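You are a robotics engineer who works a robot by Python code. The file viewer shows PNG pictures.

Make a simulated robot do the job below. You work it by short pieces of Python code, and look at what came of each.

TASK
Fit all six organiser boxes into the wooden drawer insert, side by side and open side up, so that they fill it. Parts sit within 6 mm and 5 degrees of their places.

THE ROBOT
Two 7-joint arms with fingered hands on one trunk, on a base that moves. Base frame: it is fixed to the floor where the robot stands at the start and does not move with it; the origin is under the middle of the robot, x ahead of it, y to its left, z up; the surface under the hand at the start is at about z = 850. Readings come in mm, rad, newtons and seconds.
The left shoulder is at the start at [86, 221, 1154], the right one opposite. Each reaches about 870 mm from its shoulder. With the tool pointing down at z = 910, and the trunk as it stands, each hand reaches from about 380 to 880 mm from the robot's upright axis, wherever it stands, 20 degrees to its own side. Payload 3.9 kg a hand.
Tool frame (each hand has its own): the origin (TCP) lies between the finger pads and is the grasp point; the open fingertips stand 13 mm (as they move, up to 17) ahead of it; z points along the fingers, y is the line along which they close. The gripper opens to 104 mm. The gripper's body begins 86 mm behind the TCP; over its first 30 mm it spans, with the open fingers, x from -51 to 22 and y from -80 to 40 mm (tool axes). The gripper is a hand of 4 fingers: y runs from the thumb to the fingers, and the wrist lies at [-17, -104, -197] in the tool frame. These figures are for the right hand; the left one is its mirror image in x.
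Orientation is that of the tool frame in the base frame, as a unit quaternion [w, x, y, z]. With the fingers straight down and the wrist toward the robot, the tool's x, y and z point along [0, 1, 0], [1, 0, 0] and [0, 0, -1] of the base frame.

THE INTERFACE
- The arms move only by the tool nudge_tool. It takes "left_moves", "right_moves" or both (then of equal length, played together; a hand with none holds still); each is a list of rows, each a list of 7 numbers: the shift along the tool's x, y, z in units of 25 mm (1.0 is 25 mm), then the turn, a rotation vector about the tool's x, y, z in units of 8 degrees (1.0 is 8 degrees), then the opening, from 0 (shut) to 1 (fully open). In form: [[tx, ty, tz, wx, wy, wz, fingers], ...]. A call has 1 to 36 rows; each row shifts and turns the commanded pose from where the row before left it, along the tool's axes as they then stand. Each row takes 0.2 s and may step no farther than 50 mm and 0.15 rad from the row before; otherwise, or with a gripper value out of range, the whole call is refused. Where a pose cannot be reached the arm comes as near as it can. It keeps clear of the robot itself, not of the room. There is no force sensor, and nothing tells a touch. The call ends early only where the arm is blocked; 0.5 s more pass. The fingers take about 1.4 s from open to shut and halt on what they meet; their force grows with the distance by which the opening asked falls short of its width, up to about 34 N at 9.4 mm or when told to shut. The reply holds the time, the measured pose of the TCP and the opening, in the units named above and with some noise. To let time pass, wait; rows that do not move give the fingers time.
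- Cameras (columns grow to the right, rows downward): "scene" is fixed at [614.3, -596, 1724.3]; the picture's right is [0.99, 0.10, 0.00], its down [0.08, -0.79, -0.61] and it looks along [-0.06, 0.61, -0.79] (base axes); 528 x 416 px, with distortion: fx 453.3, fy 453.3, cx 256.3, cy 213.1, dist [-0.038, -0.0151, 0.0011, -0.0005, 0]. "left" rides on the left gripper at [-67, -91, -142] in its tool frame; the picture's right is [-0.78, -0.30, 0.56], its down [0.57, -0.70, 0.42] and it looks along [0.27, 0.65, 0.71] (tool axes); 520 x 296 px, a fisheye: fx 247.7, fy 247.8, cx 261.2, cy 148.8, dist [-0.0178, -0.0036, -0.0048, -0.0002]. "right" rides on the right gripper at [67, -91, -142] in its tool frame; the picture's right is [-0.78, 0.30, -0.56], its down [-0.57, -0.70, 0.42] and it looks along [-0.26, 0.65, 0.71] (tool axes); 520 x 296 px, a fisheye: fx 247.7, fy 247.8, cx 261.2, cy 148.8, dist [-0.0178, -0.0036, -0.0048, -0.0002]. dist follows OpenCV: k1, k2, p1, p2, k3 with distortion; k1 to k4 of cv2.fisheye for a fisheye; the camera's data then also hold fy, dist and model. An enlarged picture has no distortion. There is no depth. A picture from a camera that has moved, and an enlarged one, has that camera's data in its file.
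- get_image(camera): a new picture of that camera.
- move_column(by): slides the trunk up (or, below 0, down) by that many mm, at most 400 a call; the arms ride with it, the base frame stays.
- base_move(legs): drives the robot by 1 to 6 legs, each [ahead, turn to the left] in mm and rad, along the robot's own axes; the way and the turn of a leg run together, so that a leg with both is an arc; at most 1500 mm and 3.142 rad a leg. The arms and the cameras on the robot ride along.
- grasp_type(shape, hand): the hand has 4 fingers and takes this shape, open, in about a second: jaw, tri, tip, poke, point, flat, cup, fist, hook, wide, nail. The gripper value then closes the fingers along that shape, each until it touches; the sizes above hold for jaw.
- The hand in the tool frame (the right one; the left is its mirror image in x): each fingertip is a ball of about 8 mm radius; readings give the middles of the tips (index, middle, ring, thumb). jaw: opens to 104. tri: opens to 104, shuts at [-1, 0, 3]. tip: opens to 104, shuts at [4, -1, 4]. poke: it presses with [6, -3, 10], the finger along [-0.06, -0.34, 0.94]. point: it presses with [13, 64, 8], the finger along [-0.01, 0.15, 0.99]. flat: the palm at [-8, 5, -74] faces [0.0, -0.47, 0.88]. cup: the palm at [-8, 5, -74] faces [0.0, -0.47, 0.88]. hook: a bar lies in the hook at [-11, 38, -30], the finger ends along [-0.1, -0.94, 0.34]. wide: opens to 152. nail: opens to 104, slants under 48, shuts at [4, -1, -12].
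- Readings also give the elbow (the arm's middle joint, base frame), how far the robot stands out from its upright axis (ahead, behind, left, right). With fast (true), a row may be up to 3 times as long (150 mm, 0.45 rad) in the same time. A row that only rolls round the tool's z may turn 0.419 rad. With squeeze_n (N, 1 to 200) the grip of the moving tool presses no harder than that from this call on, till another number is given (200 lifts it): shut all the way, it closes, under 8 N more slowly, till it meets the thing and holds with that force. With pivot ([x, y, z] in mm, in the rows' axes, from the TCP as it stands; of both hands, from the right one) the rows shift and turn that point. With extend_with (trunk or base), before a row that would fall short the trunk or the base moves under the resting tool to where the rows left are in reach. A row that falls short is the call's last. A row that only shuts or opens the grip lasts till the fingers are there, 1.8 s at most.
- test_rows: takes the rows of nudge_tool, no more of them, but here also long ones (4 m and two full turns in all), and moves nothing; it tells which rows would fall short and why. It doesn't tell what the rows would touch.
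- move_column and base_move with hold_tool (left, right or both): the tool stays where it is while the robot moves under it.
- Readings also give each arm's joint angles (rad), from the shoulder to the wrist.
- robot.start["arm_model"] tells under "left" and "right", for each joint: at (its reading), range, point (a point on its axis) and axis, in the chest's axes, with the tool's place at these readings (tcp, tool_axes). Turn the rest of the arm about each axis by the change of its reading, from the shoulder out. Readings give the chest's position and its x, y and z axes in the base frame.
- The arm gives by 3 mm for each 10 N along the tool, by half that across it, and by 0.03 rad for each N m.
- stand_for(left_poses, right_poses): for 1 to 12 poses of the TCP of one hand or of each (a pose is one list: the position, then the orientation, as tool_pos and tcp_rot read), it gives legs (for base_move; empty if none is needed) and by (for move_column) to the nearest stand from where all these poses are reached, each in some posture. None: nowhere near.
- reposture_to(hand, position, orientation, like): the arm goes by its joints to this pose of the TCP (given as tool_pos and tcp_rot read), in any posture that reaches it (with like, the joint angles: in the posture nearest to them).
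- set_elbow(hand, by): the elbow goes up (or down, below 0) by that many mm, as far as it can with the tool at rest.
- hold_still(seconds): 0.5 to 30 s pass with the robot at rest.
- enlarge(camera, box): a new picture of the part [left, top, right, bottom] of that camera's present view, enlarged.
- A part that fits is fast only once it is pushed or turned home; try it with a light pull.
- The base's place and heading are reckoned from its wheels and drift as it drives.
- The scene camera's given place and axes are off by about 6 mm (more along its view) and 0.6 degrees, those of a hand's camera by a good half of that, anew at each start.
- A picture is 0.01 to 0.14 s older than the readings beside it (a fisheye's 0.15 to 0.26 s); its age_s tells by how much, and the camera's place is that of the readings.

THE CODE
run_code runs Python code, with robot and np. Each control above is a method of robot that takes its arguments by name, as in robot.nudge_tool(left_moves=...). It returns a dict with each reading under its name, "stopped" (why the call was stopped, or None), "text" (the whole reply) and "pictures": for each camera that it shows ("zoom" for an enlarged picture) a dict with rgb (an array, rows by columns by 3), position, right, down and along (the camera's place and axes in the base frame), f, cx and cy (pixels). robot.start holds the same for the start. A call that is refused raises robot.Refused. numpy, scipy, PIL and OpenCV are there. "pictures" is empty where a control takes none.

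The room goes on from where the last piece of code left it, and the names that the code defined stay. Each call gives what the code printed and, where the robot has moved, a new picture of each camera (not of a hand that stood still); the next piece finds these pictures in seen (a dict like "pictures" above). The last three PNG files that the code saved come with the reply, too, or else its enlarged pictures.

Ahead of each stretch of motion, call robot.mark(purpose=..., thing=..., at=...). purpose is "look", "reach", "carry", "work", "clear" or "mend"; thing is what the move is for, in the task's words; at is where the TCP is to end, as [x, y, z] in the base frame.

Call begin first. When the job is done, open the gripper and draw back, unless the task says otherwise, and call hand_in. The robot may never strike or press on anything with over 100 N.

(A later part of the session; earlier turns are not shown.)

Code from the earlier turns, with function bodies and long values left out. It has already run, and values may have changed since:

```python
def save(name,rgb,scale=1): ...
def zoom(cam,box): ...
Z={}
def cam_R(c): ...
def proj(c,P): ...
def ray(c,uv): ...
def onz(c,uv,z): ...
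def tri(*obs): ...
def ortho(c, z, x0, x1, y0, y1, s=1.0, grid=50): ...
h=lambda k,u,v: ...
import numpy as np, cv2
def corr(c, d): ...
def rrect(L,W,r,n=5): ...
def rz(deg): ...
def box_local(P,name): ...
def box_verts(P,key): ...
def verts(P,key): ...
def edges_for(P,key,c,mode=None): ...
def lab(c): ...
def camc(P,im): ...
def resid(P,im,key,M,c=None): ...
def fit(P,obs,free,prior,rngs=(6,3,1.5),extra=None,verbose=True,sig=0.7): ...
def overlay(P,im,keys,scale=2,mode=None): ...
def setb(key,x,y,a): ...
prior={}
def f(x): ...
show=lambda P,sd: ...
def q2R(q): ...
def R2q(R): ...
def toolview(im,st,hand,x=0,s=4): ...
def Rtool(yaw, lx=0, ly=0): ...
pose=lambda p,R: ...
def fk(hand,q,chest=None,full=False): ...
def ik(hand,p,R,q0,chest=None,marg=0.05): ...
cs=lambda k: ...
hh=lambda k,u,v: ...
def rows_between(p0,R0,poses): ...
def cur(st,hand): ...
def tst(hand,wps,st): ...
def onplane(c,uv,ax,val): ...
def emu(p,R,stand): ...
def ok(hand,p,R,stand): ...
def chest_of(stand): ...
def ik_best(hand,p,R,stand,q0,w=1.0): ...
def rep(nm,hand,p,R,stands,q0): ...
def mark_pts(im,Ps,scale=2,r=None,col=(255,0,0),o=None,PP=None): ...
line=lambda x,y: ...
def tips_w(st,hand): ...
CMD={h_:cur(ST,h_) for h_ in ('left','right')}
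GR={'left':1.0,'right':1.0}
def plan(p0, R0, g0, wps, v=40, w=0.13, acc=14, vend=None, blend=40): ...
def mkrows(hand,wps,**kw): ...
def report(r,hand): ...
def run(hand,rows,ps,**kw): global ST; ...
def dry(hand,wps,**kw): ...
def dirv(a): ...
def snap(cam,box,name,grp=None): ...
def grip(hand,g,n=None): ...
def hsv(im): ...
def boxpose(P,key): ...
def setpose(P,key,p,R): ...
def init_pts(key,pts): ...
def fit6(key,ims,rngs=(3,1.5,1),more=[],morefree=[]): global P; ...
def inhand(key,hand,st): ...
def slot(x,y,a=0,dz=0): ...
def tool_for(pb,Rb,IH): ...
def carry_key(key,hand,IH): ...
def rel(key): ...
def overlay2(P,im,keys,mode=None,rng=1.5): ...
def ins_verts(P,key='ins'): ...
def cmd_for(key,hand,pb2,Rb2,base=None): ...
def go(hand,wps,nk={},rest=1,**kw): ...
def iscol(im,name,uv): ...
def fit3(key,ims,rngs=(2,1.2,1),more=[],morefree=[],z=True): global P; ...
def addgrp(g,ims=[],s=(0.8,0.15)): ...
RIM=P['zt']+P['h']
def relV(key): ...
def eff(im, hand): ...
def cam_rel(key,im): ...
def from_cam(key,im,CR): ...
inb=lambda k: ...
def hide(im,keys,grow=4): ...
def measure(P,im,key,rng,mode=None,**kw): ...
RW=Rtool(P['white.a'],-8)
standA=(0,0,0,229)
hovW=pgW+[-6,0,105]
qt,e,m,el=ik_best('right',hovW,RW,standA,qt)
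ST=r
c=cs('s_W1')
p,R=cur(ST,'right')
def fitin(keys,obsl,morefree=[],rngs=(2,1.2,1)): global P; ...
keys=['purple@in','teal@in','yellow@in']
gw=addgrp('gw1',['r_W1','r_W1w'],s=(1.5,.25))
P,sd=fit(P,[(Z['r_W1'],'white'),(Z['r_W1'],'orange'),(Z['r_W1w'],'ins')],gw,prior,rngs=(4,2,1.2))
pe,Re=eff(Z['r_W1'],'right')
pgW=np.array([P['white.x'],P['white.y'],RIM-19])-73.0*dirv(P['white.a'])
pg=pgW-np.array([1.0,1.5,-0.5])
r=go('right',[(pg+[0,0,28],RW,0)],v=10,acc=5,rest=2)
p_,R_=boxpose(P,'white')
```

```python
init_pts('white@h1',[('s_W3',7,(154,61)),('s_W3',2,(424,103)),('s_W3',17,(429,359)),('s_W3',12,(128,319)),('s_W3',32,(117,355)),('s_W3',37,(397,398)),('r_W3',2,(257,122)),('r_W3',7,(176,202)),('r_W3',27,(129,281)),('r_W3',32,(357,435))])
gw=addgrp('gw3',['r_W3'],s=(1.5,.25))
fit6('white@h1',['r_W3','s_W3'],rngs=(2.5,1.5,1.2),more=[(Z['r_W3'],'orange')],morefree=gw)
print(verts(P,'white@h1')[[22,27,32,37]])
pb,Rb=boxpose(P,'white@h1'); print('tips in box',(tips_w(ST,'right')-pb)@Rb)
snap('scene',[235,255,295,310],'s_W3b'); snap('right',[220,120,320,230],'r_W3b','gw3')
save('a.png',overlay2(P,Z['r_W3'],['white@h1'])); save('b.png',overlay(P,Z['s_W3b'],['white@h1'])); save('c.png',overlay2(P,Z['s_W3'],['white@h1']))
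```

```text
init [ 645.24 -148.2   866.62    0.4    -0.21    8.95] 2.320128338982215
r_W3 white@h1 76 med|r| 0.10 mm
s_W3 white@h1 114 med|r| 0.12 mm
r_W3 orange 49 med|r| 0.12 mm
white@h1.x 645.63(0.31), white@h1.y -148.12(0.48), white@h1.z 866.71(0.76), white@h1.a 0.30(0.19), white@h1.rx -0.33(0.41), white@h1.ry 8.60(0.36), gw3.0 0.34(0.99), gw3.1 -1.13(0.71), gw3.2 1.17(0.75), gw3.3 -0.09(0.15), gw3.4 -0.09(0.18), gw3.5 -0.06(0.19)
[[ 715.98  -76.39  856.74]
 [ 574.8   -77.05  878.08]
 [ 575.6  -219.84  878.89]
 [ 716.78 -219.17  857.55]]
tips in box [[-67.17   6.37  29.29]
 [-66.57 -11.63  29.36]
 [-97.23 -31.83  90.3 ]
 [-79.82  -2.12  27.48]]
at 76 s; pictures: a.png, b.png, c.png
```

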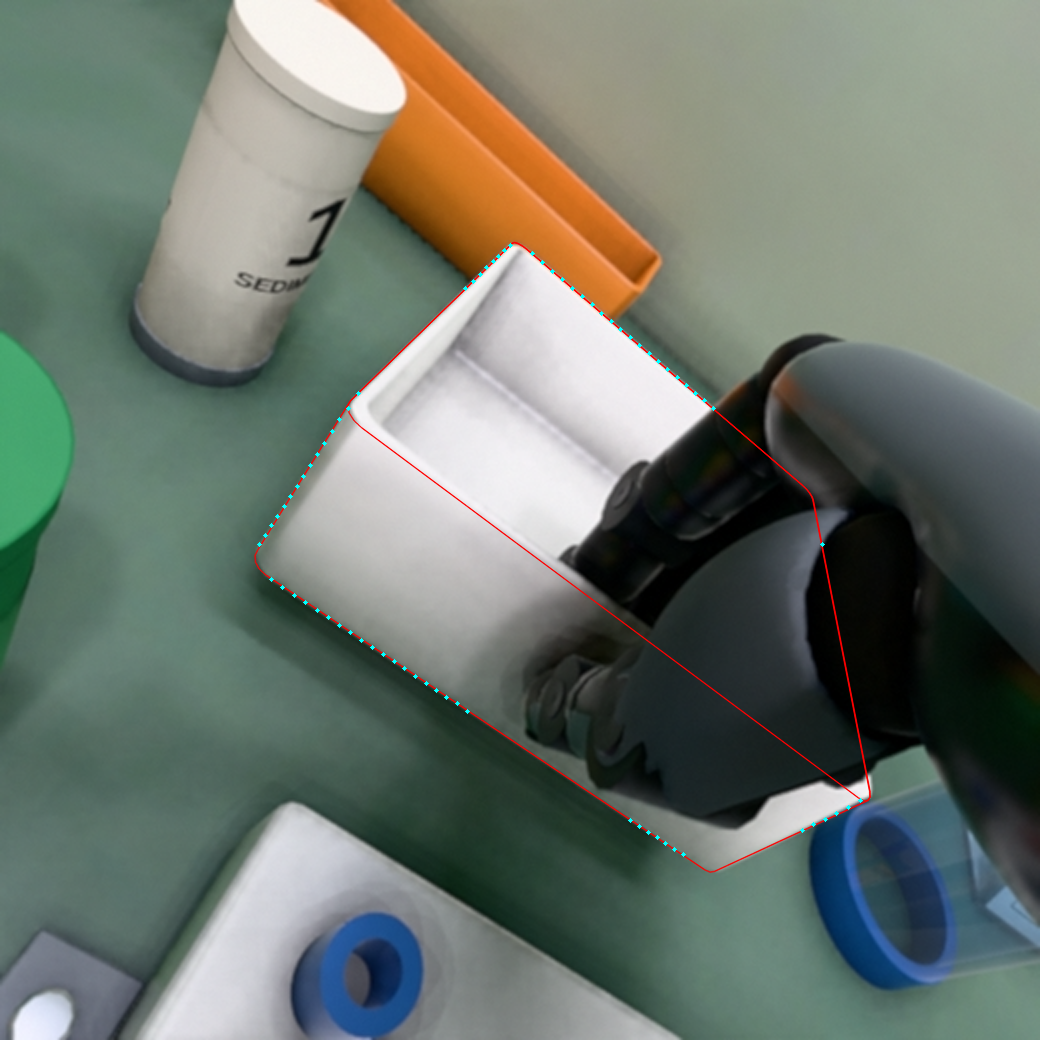

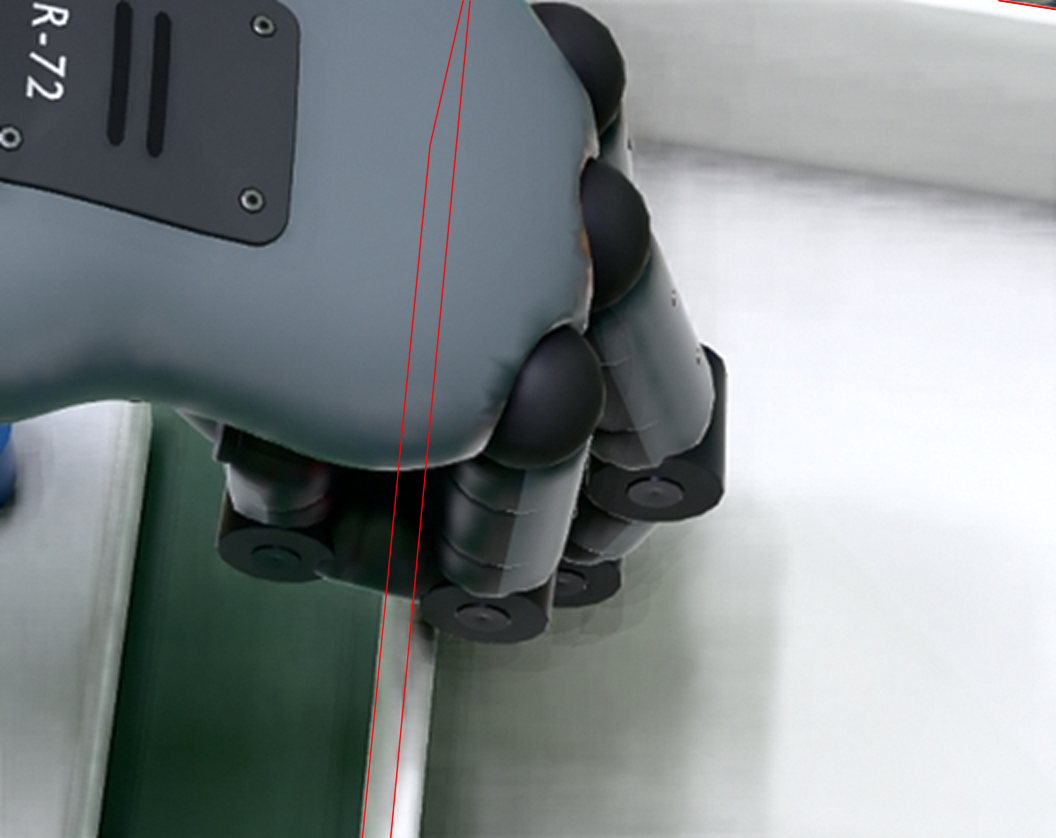

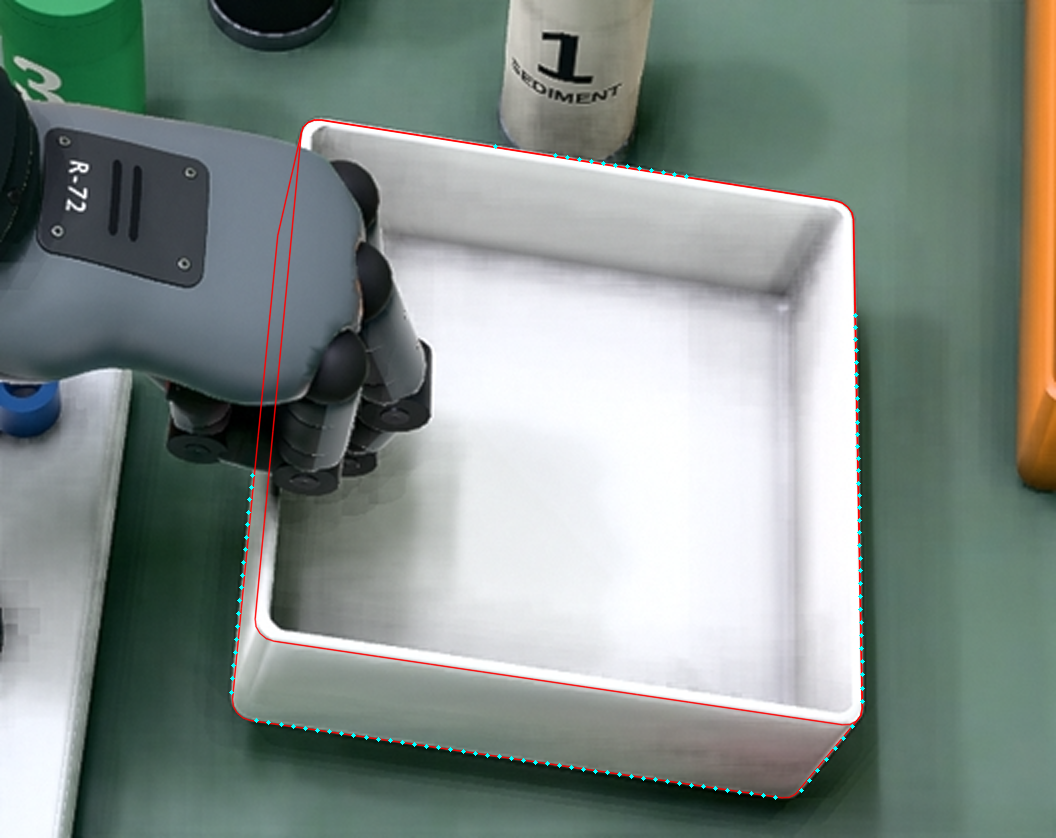

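```python
IH=inhand('white@h1','right',ST); CR=cam_rel('white@h1','r_W3')
p,R=CMD['right']
pT,RT=tool_for(*slot(24.7,-57,90,60),IH); print(pT,RT)
RL=rz(-89.5)@RT
wps=[(p+[0,0,100],RL,0,45),(np.array([530,0,1015.]),rz(-42)@RT,0,70),(pT+[3,-12,55],RT,0,35),(pT,RT,0)]
dry('right',wps,v=32,acc=8,w=0.11)
robot.mark(purpose='carry',thing='white organiser box',at=[float(v) for v in pT+[0,7,-59]])
r=go('right',wps,v=32,acc=8,w=0.11,vend=6,rest=2); print(r['right_fingertips'])
snap('right',[120,20,380,280],'r_W4'); snap('right',[0,0,290,296],'r_W4w'); snap('scene',[175,100,295,220],'s_W4'); snap('left',[130,0,400,150],'l_W4')
gw=addgrp('gw4',['r_W4','r_W4w'],s=(1.5,.25)); gl=addgrp('gl4',['l_W4'],s=(1.5,.25))
from_cam('white@h2','r_W4',CR)
save('a.png',overlay(P,Z['r_W4'],['white@h2','ins']+keys)); save('b.png',overlay(P,Z['l_W4'],['white@h2','ins','teal@in'])); save('c.png',overlay(P,Z['s_W4'],['white@h2','ins']))
```

```text
[492.83 124.29 943.04] [[-1.   -0.04 -0.01]
 [-0.04  0.96  0.29]
 [-0.    0.29 -0.96]]
23 every row is in reach
right fingertips at the last pose, as now bent (base frame): [[485.0, 133.0, 941.0], [503.0, 133.0, 942.0], [524.0, 102.0, 1003.0], [494.0, 120.0, 940.0]]
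26 rows
t 81.7 right pos [493.4 124.6 942.2] err [ 0.57  0.31 -0.84] rot err deg [-0.28 -0.1  -0.21] grip 0.0 stopped None
   q [1.496, 0.377, -2.243, 1.424, 0.991, 0.398, 0.469] elbow [376.7, -226.3, 1359.2] chest [0.4, -1.8, 1379.2]
[[6.6, 8.1, 3.4], [-11.4, 7.9, 3.3], [-30.1, -4.8, -64.8], [-0.2, -4.5, 1.9]]
at 82 s; pictures: scene, right, a.png, b.png, c.png
```

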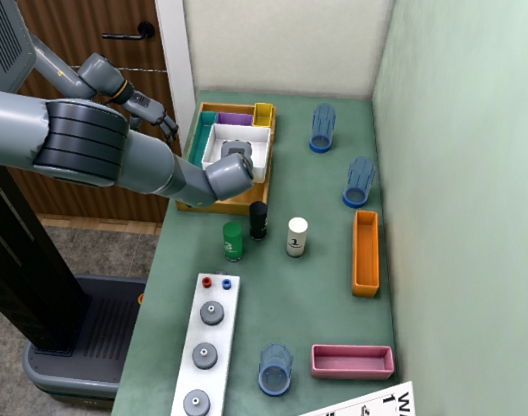

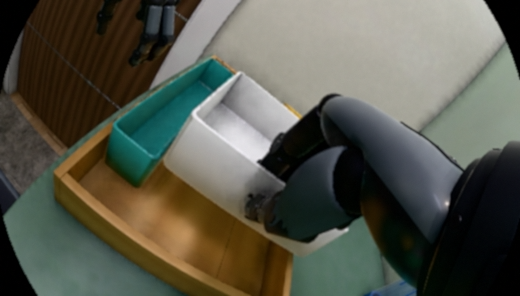

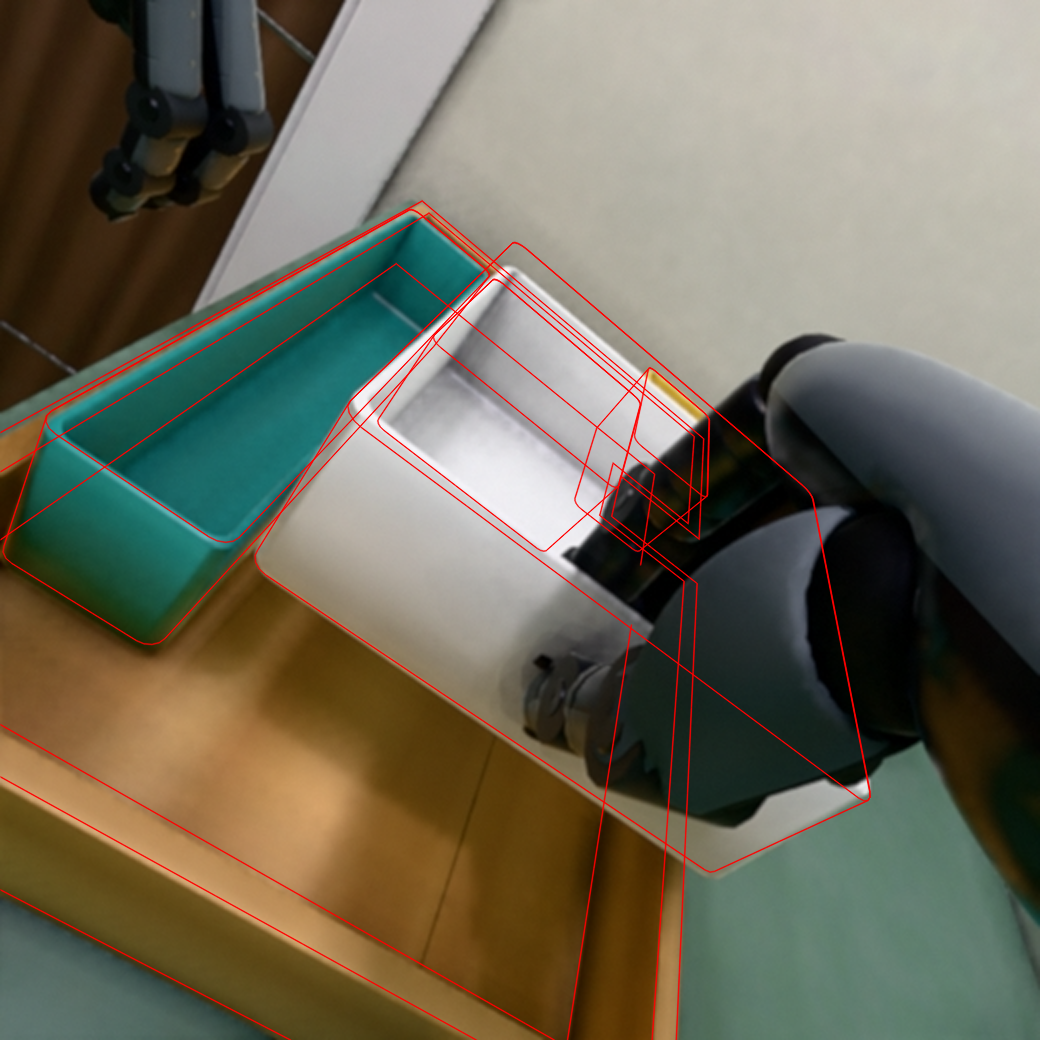

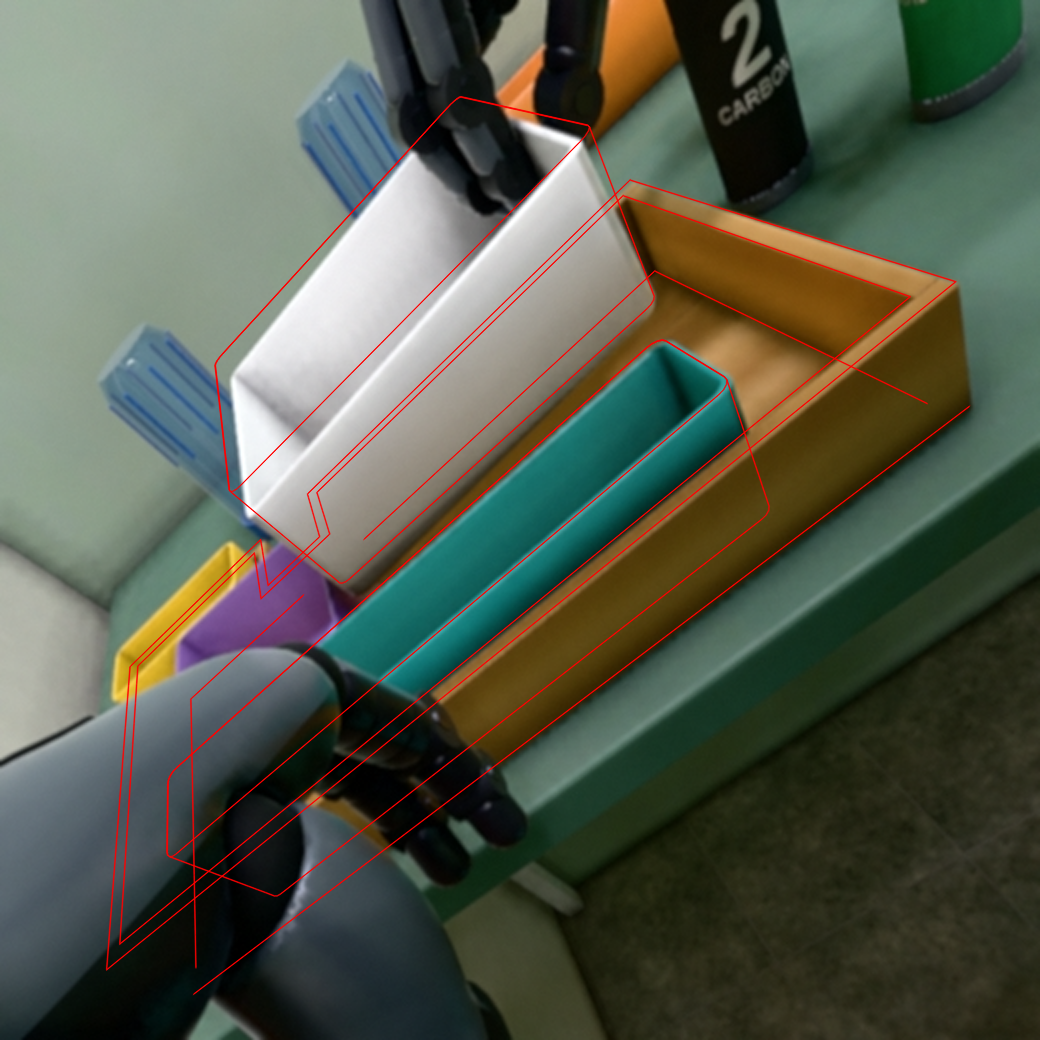

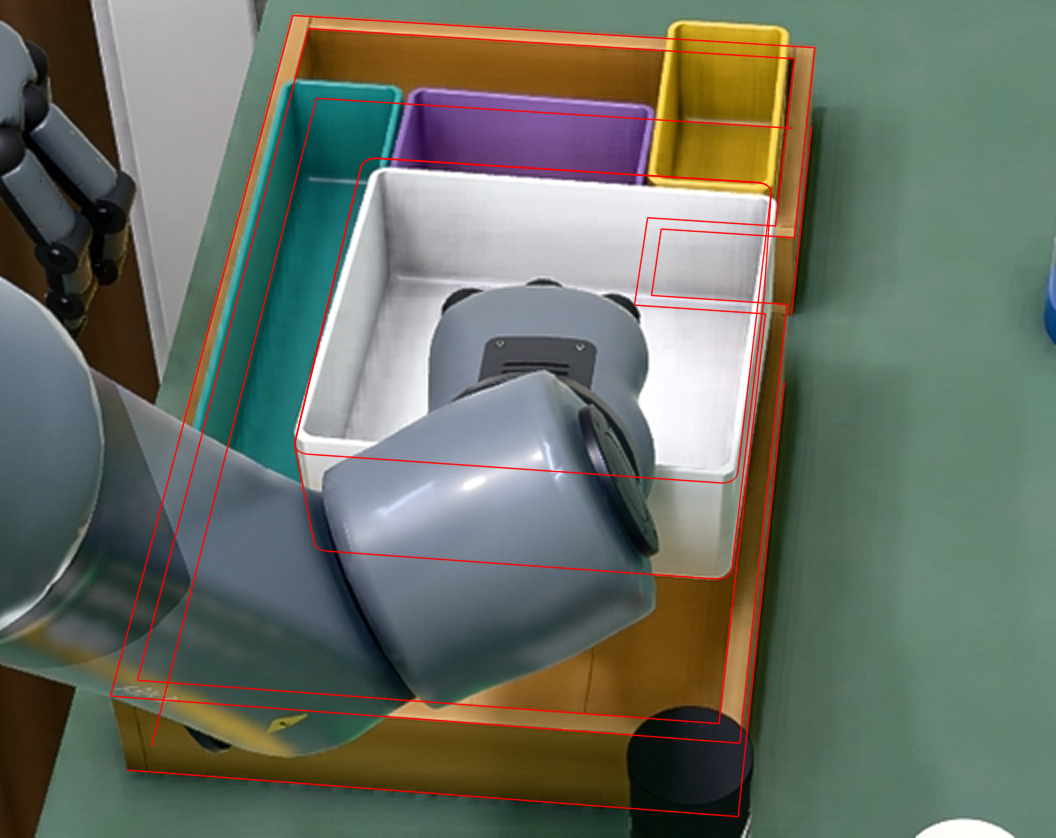

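```python
init_pts('white@h2',[('s_W4',2,(187,85)),('s_W4',17,(387,99)),('s_W4',12,(367,239)),('s_W4',7,(148,221)),('s_W4',32,(363,287)),('r_W4',2,(254,133)),('r_W4',7,(175,200)),('r_W4',27,(129,281)),('r_W4',32,(358,437)),('l_W4',2,(124,259)),('l_W4',7,(292,67)),('l_W4',17,(116,188))])
for k in ('r_W4','r_W4w','l_W4'): hide(Z[k],['white@h2'])
P,sd=fit(P,[(Z['r_W4'],'ins'),(Z['r_W4w'],'ins'),(Z['r_W4'],'teal@in'),(Z['l_W4'],'ins'),(Z['l_W4'],'teal@in')],gw+gl,prior,rngs=(4,2,1.2)); show(P,sd)
fit6('white@h2',['r_W4','s_W4','l_W4'],rngs=(3,2,1.2,1))
print(rel('white@h2')); print(relV('white@h2')[[2,7,12,17,22,27,32,37]])
print('U',relV('purple@in')[[11,12,14,15,17]],'T',relV('teal@in')[[14,15]])
save('a.png',overlay2(P,Z['r_W4'],['white@h2','ins','teal@in'])); save('b.png',overlay2(P,Z['l_W4'],['white@h2','ins','teal@in'])); save('c.png',overlay2(P,Z['s_W4'],['white@h2']))
```

```text
init [496.42 197.78 907.29  88.86  -0.61   3.74] 2.6317908180245695
r_W4 ins 161 med|r| 0.06 mm
r_W4w ins 101 med|r| 0.31 mm
r_W4 teal@in 49 med|r| 0.15 mm
l_W4 ins 182 med|r| 0.18 mm
l_W4 teal@in 38 med|r| 0.40 mm
gw4.0 0.32(0.76), gw4.1 -1.40(0.49), gw4.2 -0.07(0.27), gw4.3 -0.02(0.10), gw4.4 -0.07(0.15), gw4.5 0.05(0.12), gl4.0 -0.79(0.94), gl4.1 -0.75(0.74), gl4.2 0.79(0.88), gl4.3 0.04(0.12), gl4.4 -0.00(0.14), gl4.5 -0.05(0.12)
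r_W4 white@h2 64 med|r| 0.10 mm
s_W4 white@h2 93 med|r| 0.25 mm
l_W4 white@h2 56 med|r| 0.32 mm
white@h2.x 496.38(0.24), white@h2.y 198.93(0.28), white@h2.z 907.78(0.25), white@h2.a 88.19(0.19), white@h2.rx -0.92(0.23), white@h2.ry 2.69(0.22)
[ 28.57 -57.95  54.97  88.42  -0.92   2.69]
[[ -43.07   19.29  101.07]
 [ -47.14 -126.41  107.92]
 [  98.71 -130.38  110.25]
 [ 102.78   15.32  103.4 ]
 [ -40.82   15.33   51.6 ]
 [ -44.8  -127.24   58.3 ]
 [  97.92 -131.12   60.58]
 [ 101.9    11.45   53.88]]
U [[-50.72  29.1   52.07]
 [-49.67  27.46  52.07]
 [-46.17  25.92  52.07]
 [ 42.63  24.03  52.07]
 [ 46.2   25.42  52.07]] T [[ -51.09 -118.86   52.05]
 [ -51.61  120.04   52.05]]
at 82 s; pictures: a.png, b.png, c.png
```

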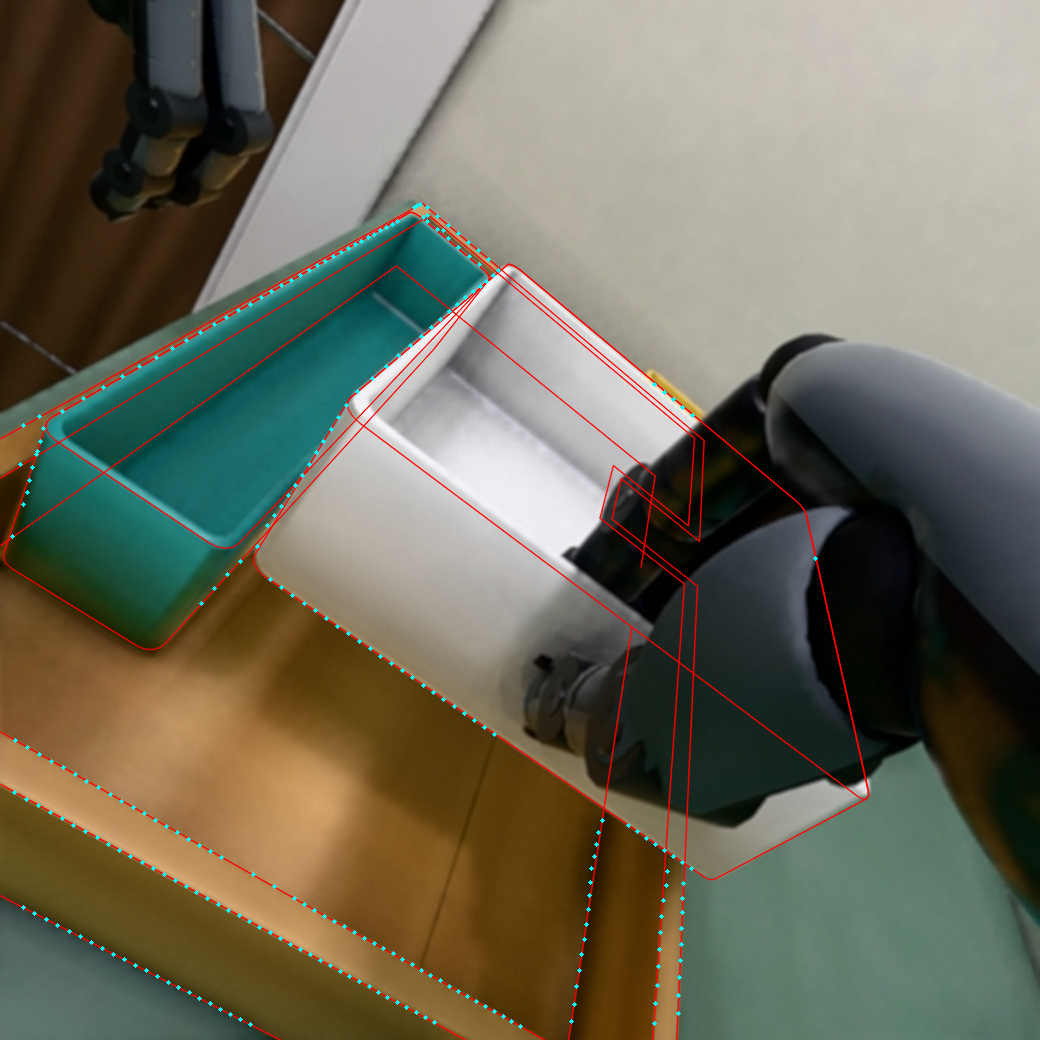

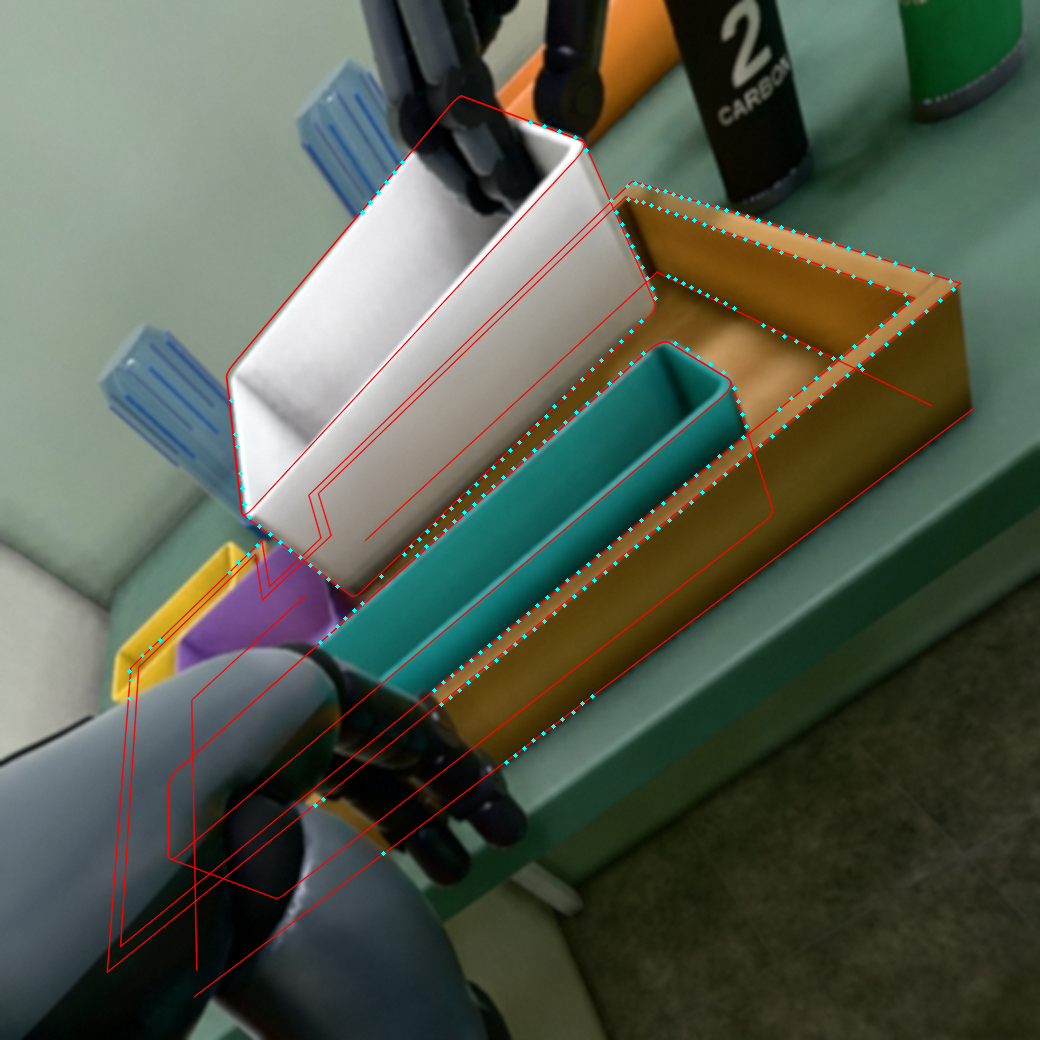

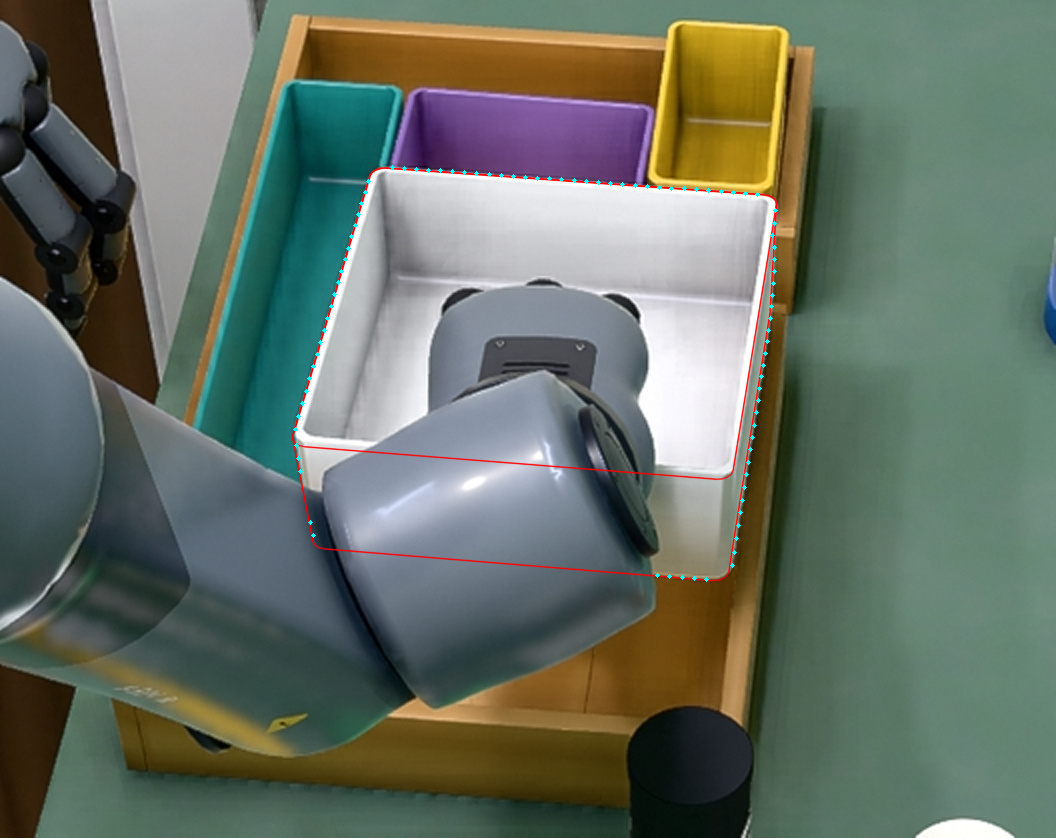

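```python
key='white@h2'
w0=cmd_for(key,'right',*slot(26.3,-57,89.5,54)); w1=cmd_for(key,'right',*slot(24.2,-57,90,43))
CR=cam_rel(key,'r_W4')
r=go('right',[(*w0,0,2),(*w1,0)],v=6,w=0.03,acc=3,vend=2.5,rest=2)
def lookW(n,prev):
    global P
    a,b,s_,l='r_W%d'%n,'r_W%dw'%n,'s_W%d'%n,'l_W%d'%n
    snap('right',[120,20,380,280],a); snap('right',[0,0,290,296],b); snap('scene',[175,100,295,220],s_); snap('left',[130,0,400,150],l)
    gw=addgrp('gw%d'%n,[a,b],s=(1.5,.25)); gl=addgrp('gl%d'%n,[l],s=(1.5,.25)); key='white@h%d'%n
    from_cam(key,a,prev)
    for k in (a,b,l): hide(Z[k],[key])
    P,sd=fit(P,[(Z[a],'ins'),(Z[b],'ins'),(Z[l],'ins')],gw+gl,prior,rngs=(4,2,1.2),verbose=False)
    from_cam(key,a,prev); print('carried',rel(key))
    fit6(key,[a,s_,l],rngs=(3,2,1.2,1)); print(rel(key)); print(relV(key)[[22,27,32,37]])
    save('a.png',overlay2(P,Z[a],[key,'ins','teal@in'])); save('b.png',overlay2(P,Z[l],[key,'ins','teal@in'])); save('c.png',overlay2(P,Z[s_],[key]+keys))
    return key,cam_rel(key,a)
key,CR=lookW(5,CR)
```

```text
8 rows
t 83.4 right pos [491.  123.5 927.6] err [-0.06 -0.12  0.07] rot err deg [-0.08 -0.14  0.06] grip 0.0 stopped None
   q [1.442, 0.34, -2.274, 1.333, 0.963, 0.504, 0.475] elbow [374.0, -226.4, 1341.6] chest [0.3, -2.0, 1379.2]
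carried [ 24.12 -57.57  42.52  90.14  -0.16  -0.13]
r_W5 white@h5 35 med|r| 0.11 mm
s_W5 white@h5 92 med|r| 0.16 mm
l_W5 white@h5 41 med|r| 0.32 mm
white@h5.x 491.60(0.23), white@h5.y 198.64(0.27), white@h5.z 895.77(0.29), white@h5.a 90.08(0.18), white@h5.rx 0.14(0.30), white@h5.ry 0.01(0.33)
[ 23.79 -58.26  42.97  90.31   0.14   0.01]
[[ -47.99   12.75   44.25]
 [ -47.22 -130.04   44.28]
 [  95.57 -129.26   43.92]
 [  94.79   13.52   43.89]]
at 83 s; pictures: scene, right, a.png, b.png, c.png
```

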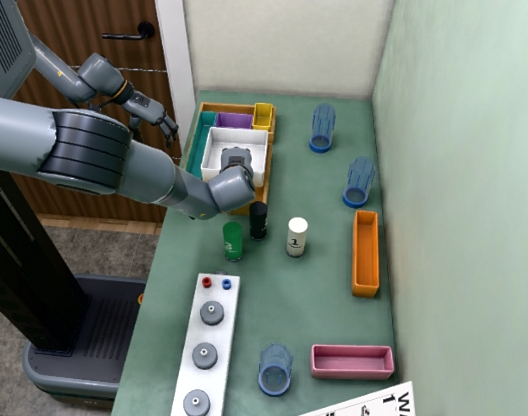

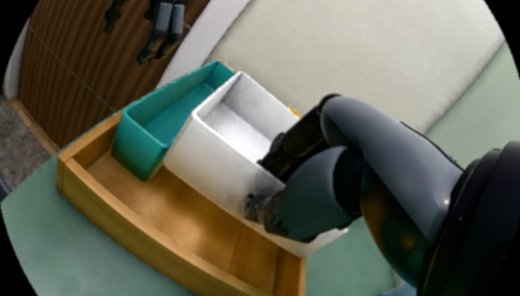

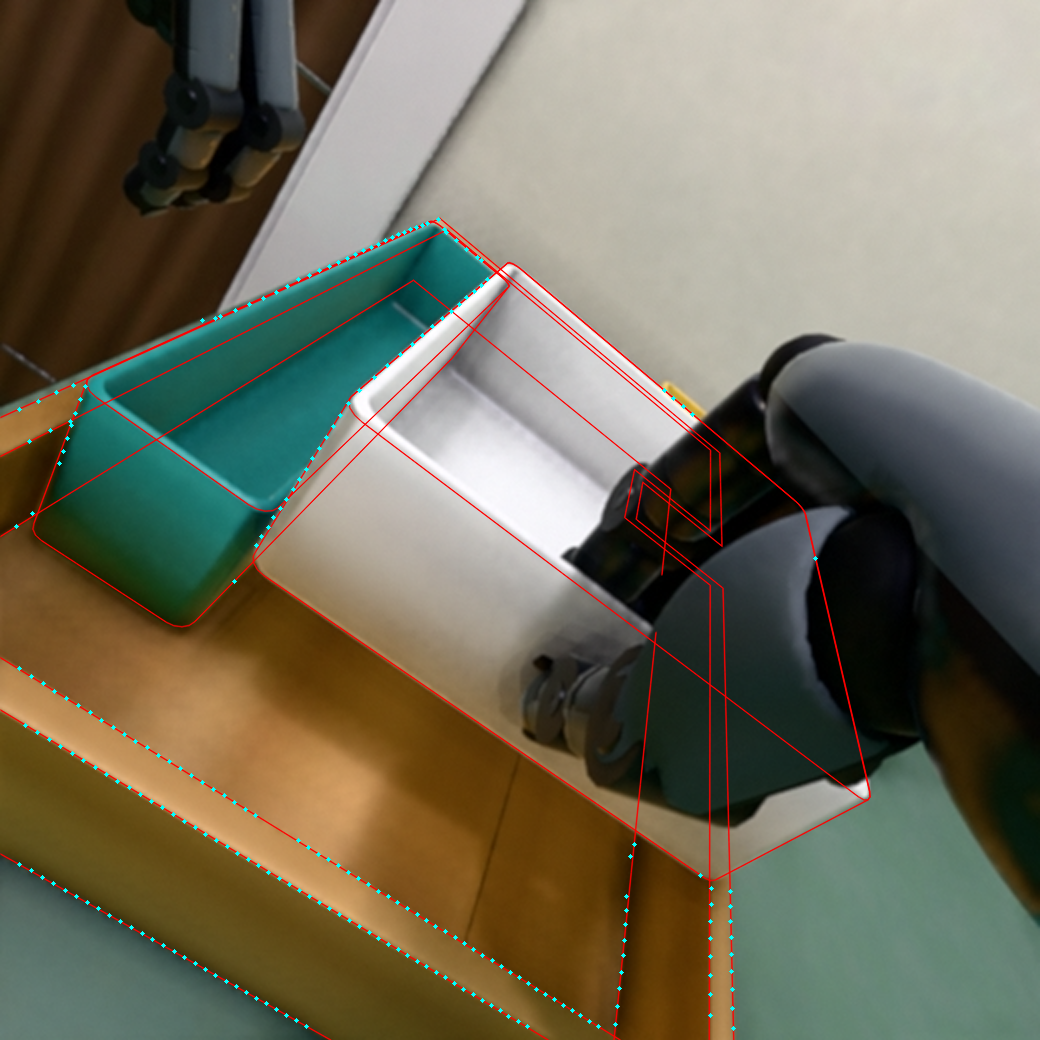

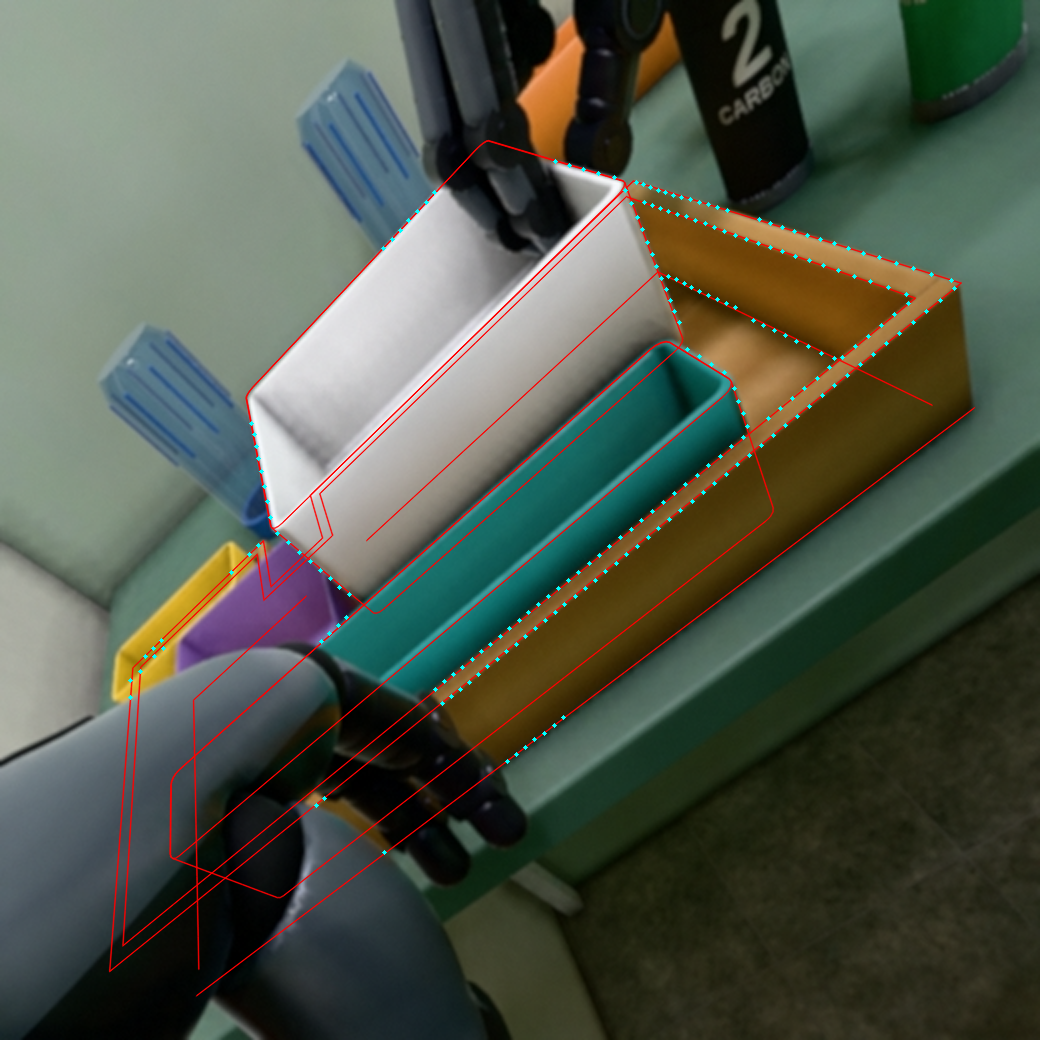

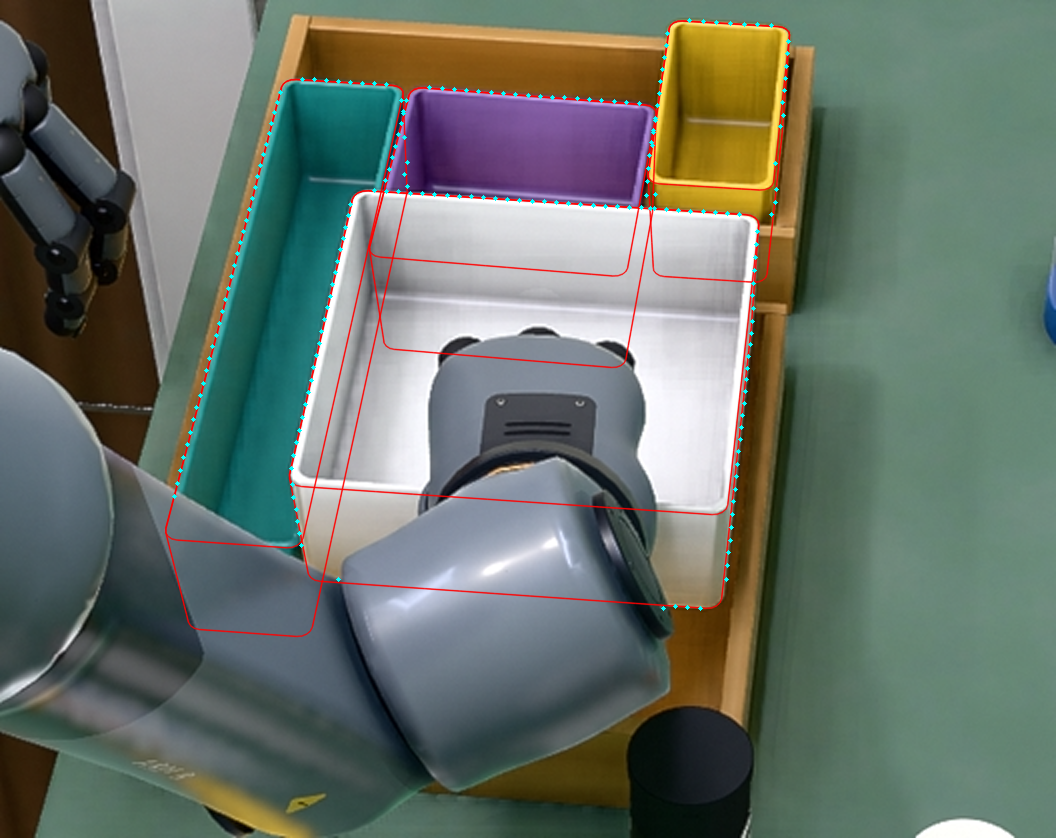

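```python
pb,Rb=slot(23.95,-58,90.2,42.8); setpose(P,key,pb,Rb)
w0=cmd_for(key,'right',*slot(24.0,-57.5,90,33)); w1=cmd_for(key,'right',*slot(24.7,-55,90,4)); w2=cmd_for(key,'right',*slot(24.9,-48.8,90,2.2))
robot.mark(purpose='carry',thing='white organiser box',at=[float(v) for v in w2[0]])
r=go('right',[(*w0,0,2),(*w1,0,3),(*w2,0)],v=7,acc=3.5,vend=2,rest=2)
key,CR=lookW(6,CR)
```

```text
11 rows
t 85.7 right pos [491.1 132.3 886.7] err [-0.68 -0.52 -0.23] rot err deg [ 0.04 -0.45  0.09] grip 0.0 stopped None
   q [1.332, 0.239, -2.29, 1.141, 0.913, 0.545, 0.52] elbow [363.8, -207.3, 1298.8] chest [-0.2, -0.9, 1378.6]
carried [ 24.27 -49.05   2.52  90.35   0.08   0.05]
r_W6 white@h6 51 med|r| 0.11 mm
s_W6 white@h6 73 med|r| 0.11 mm
l_W6 white@h6 21 med|r| 0.35 mm
white@h6.x 492.47(0.31), white@h6.y 208.16(0.37), white@h6.z 856.14(0.44), white@h6.a 89.73(0.19), white@h6.rx 0.49(0.38), white@h6.ry -0.03(0.47)
[ 24.62 -48.73   3.33  89.97   0.49  -0.03]
[[ -46.72   22.7     5.11]
 [ -46.8  -120.09    5.03]
 [  95.98 -120.17    3.8 ]
 [  96.06   22.62    3.88]]
at 86 s; pictures: scene, right, a.png, b.png, c.png
```

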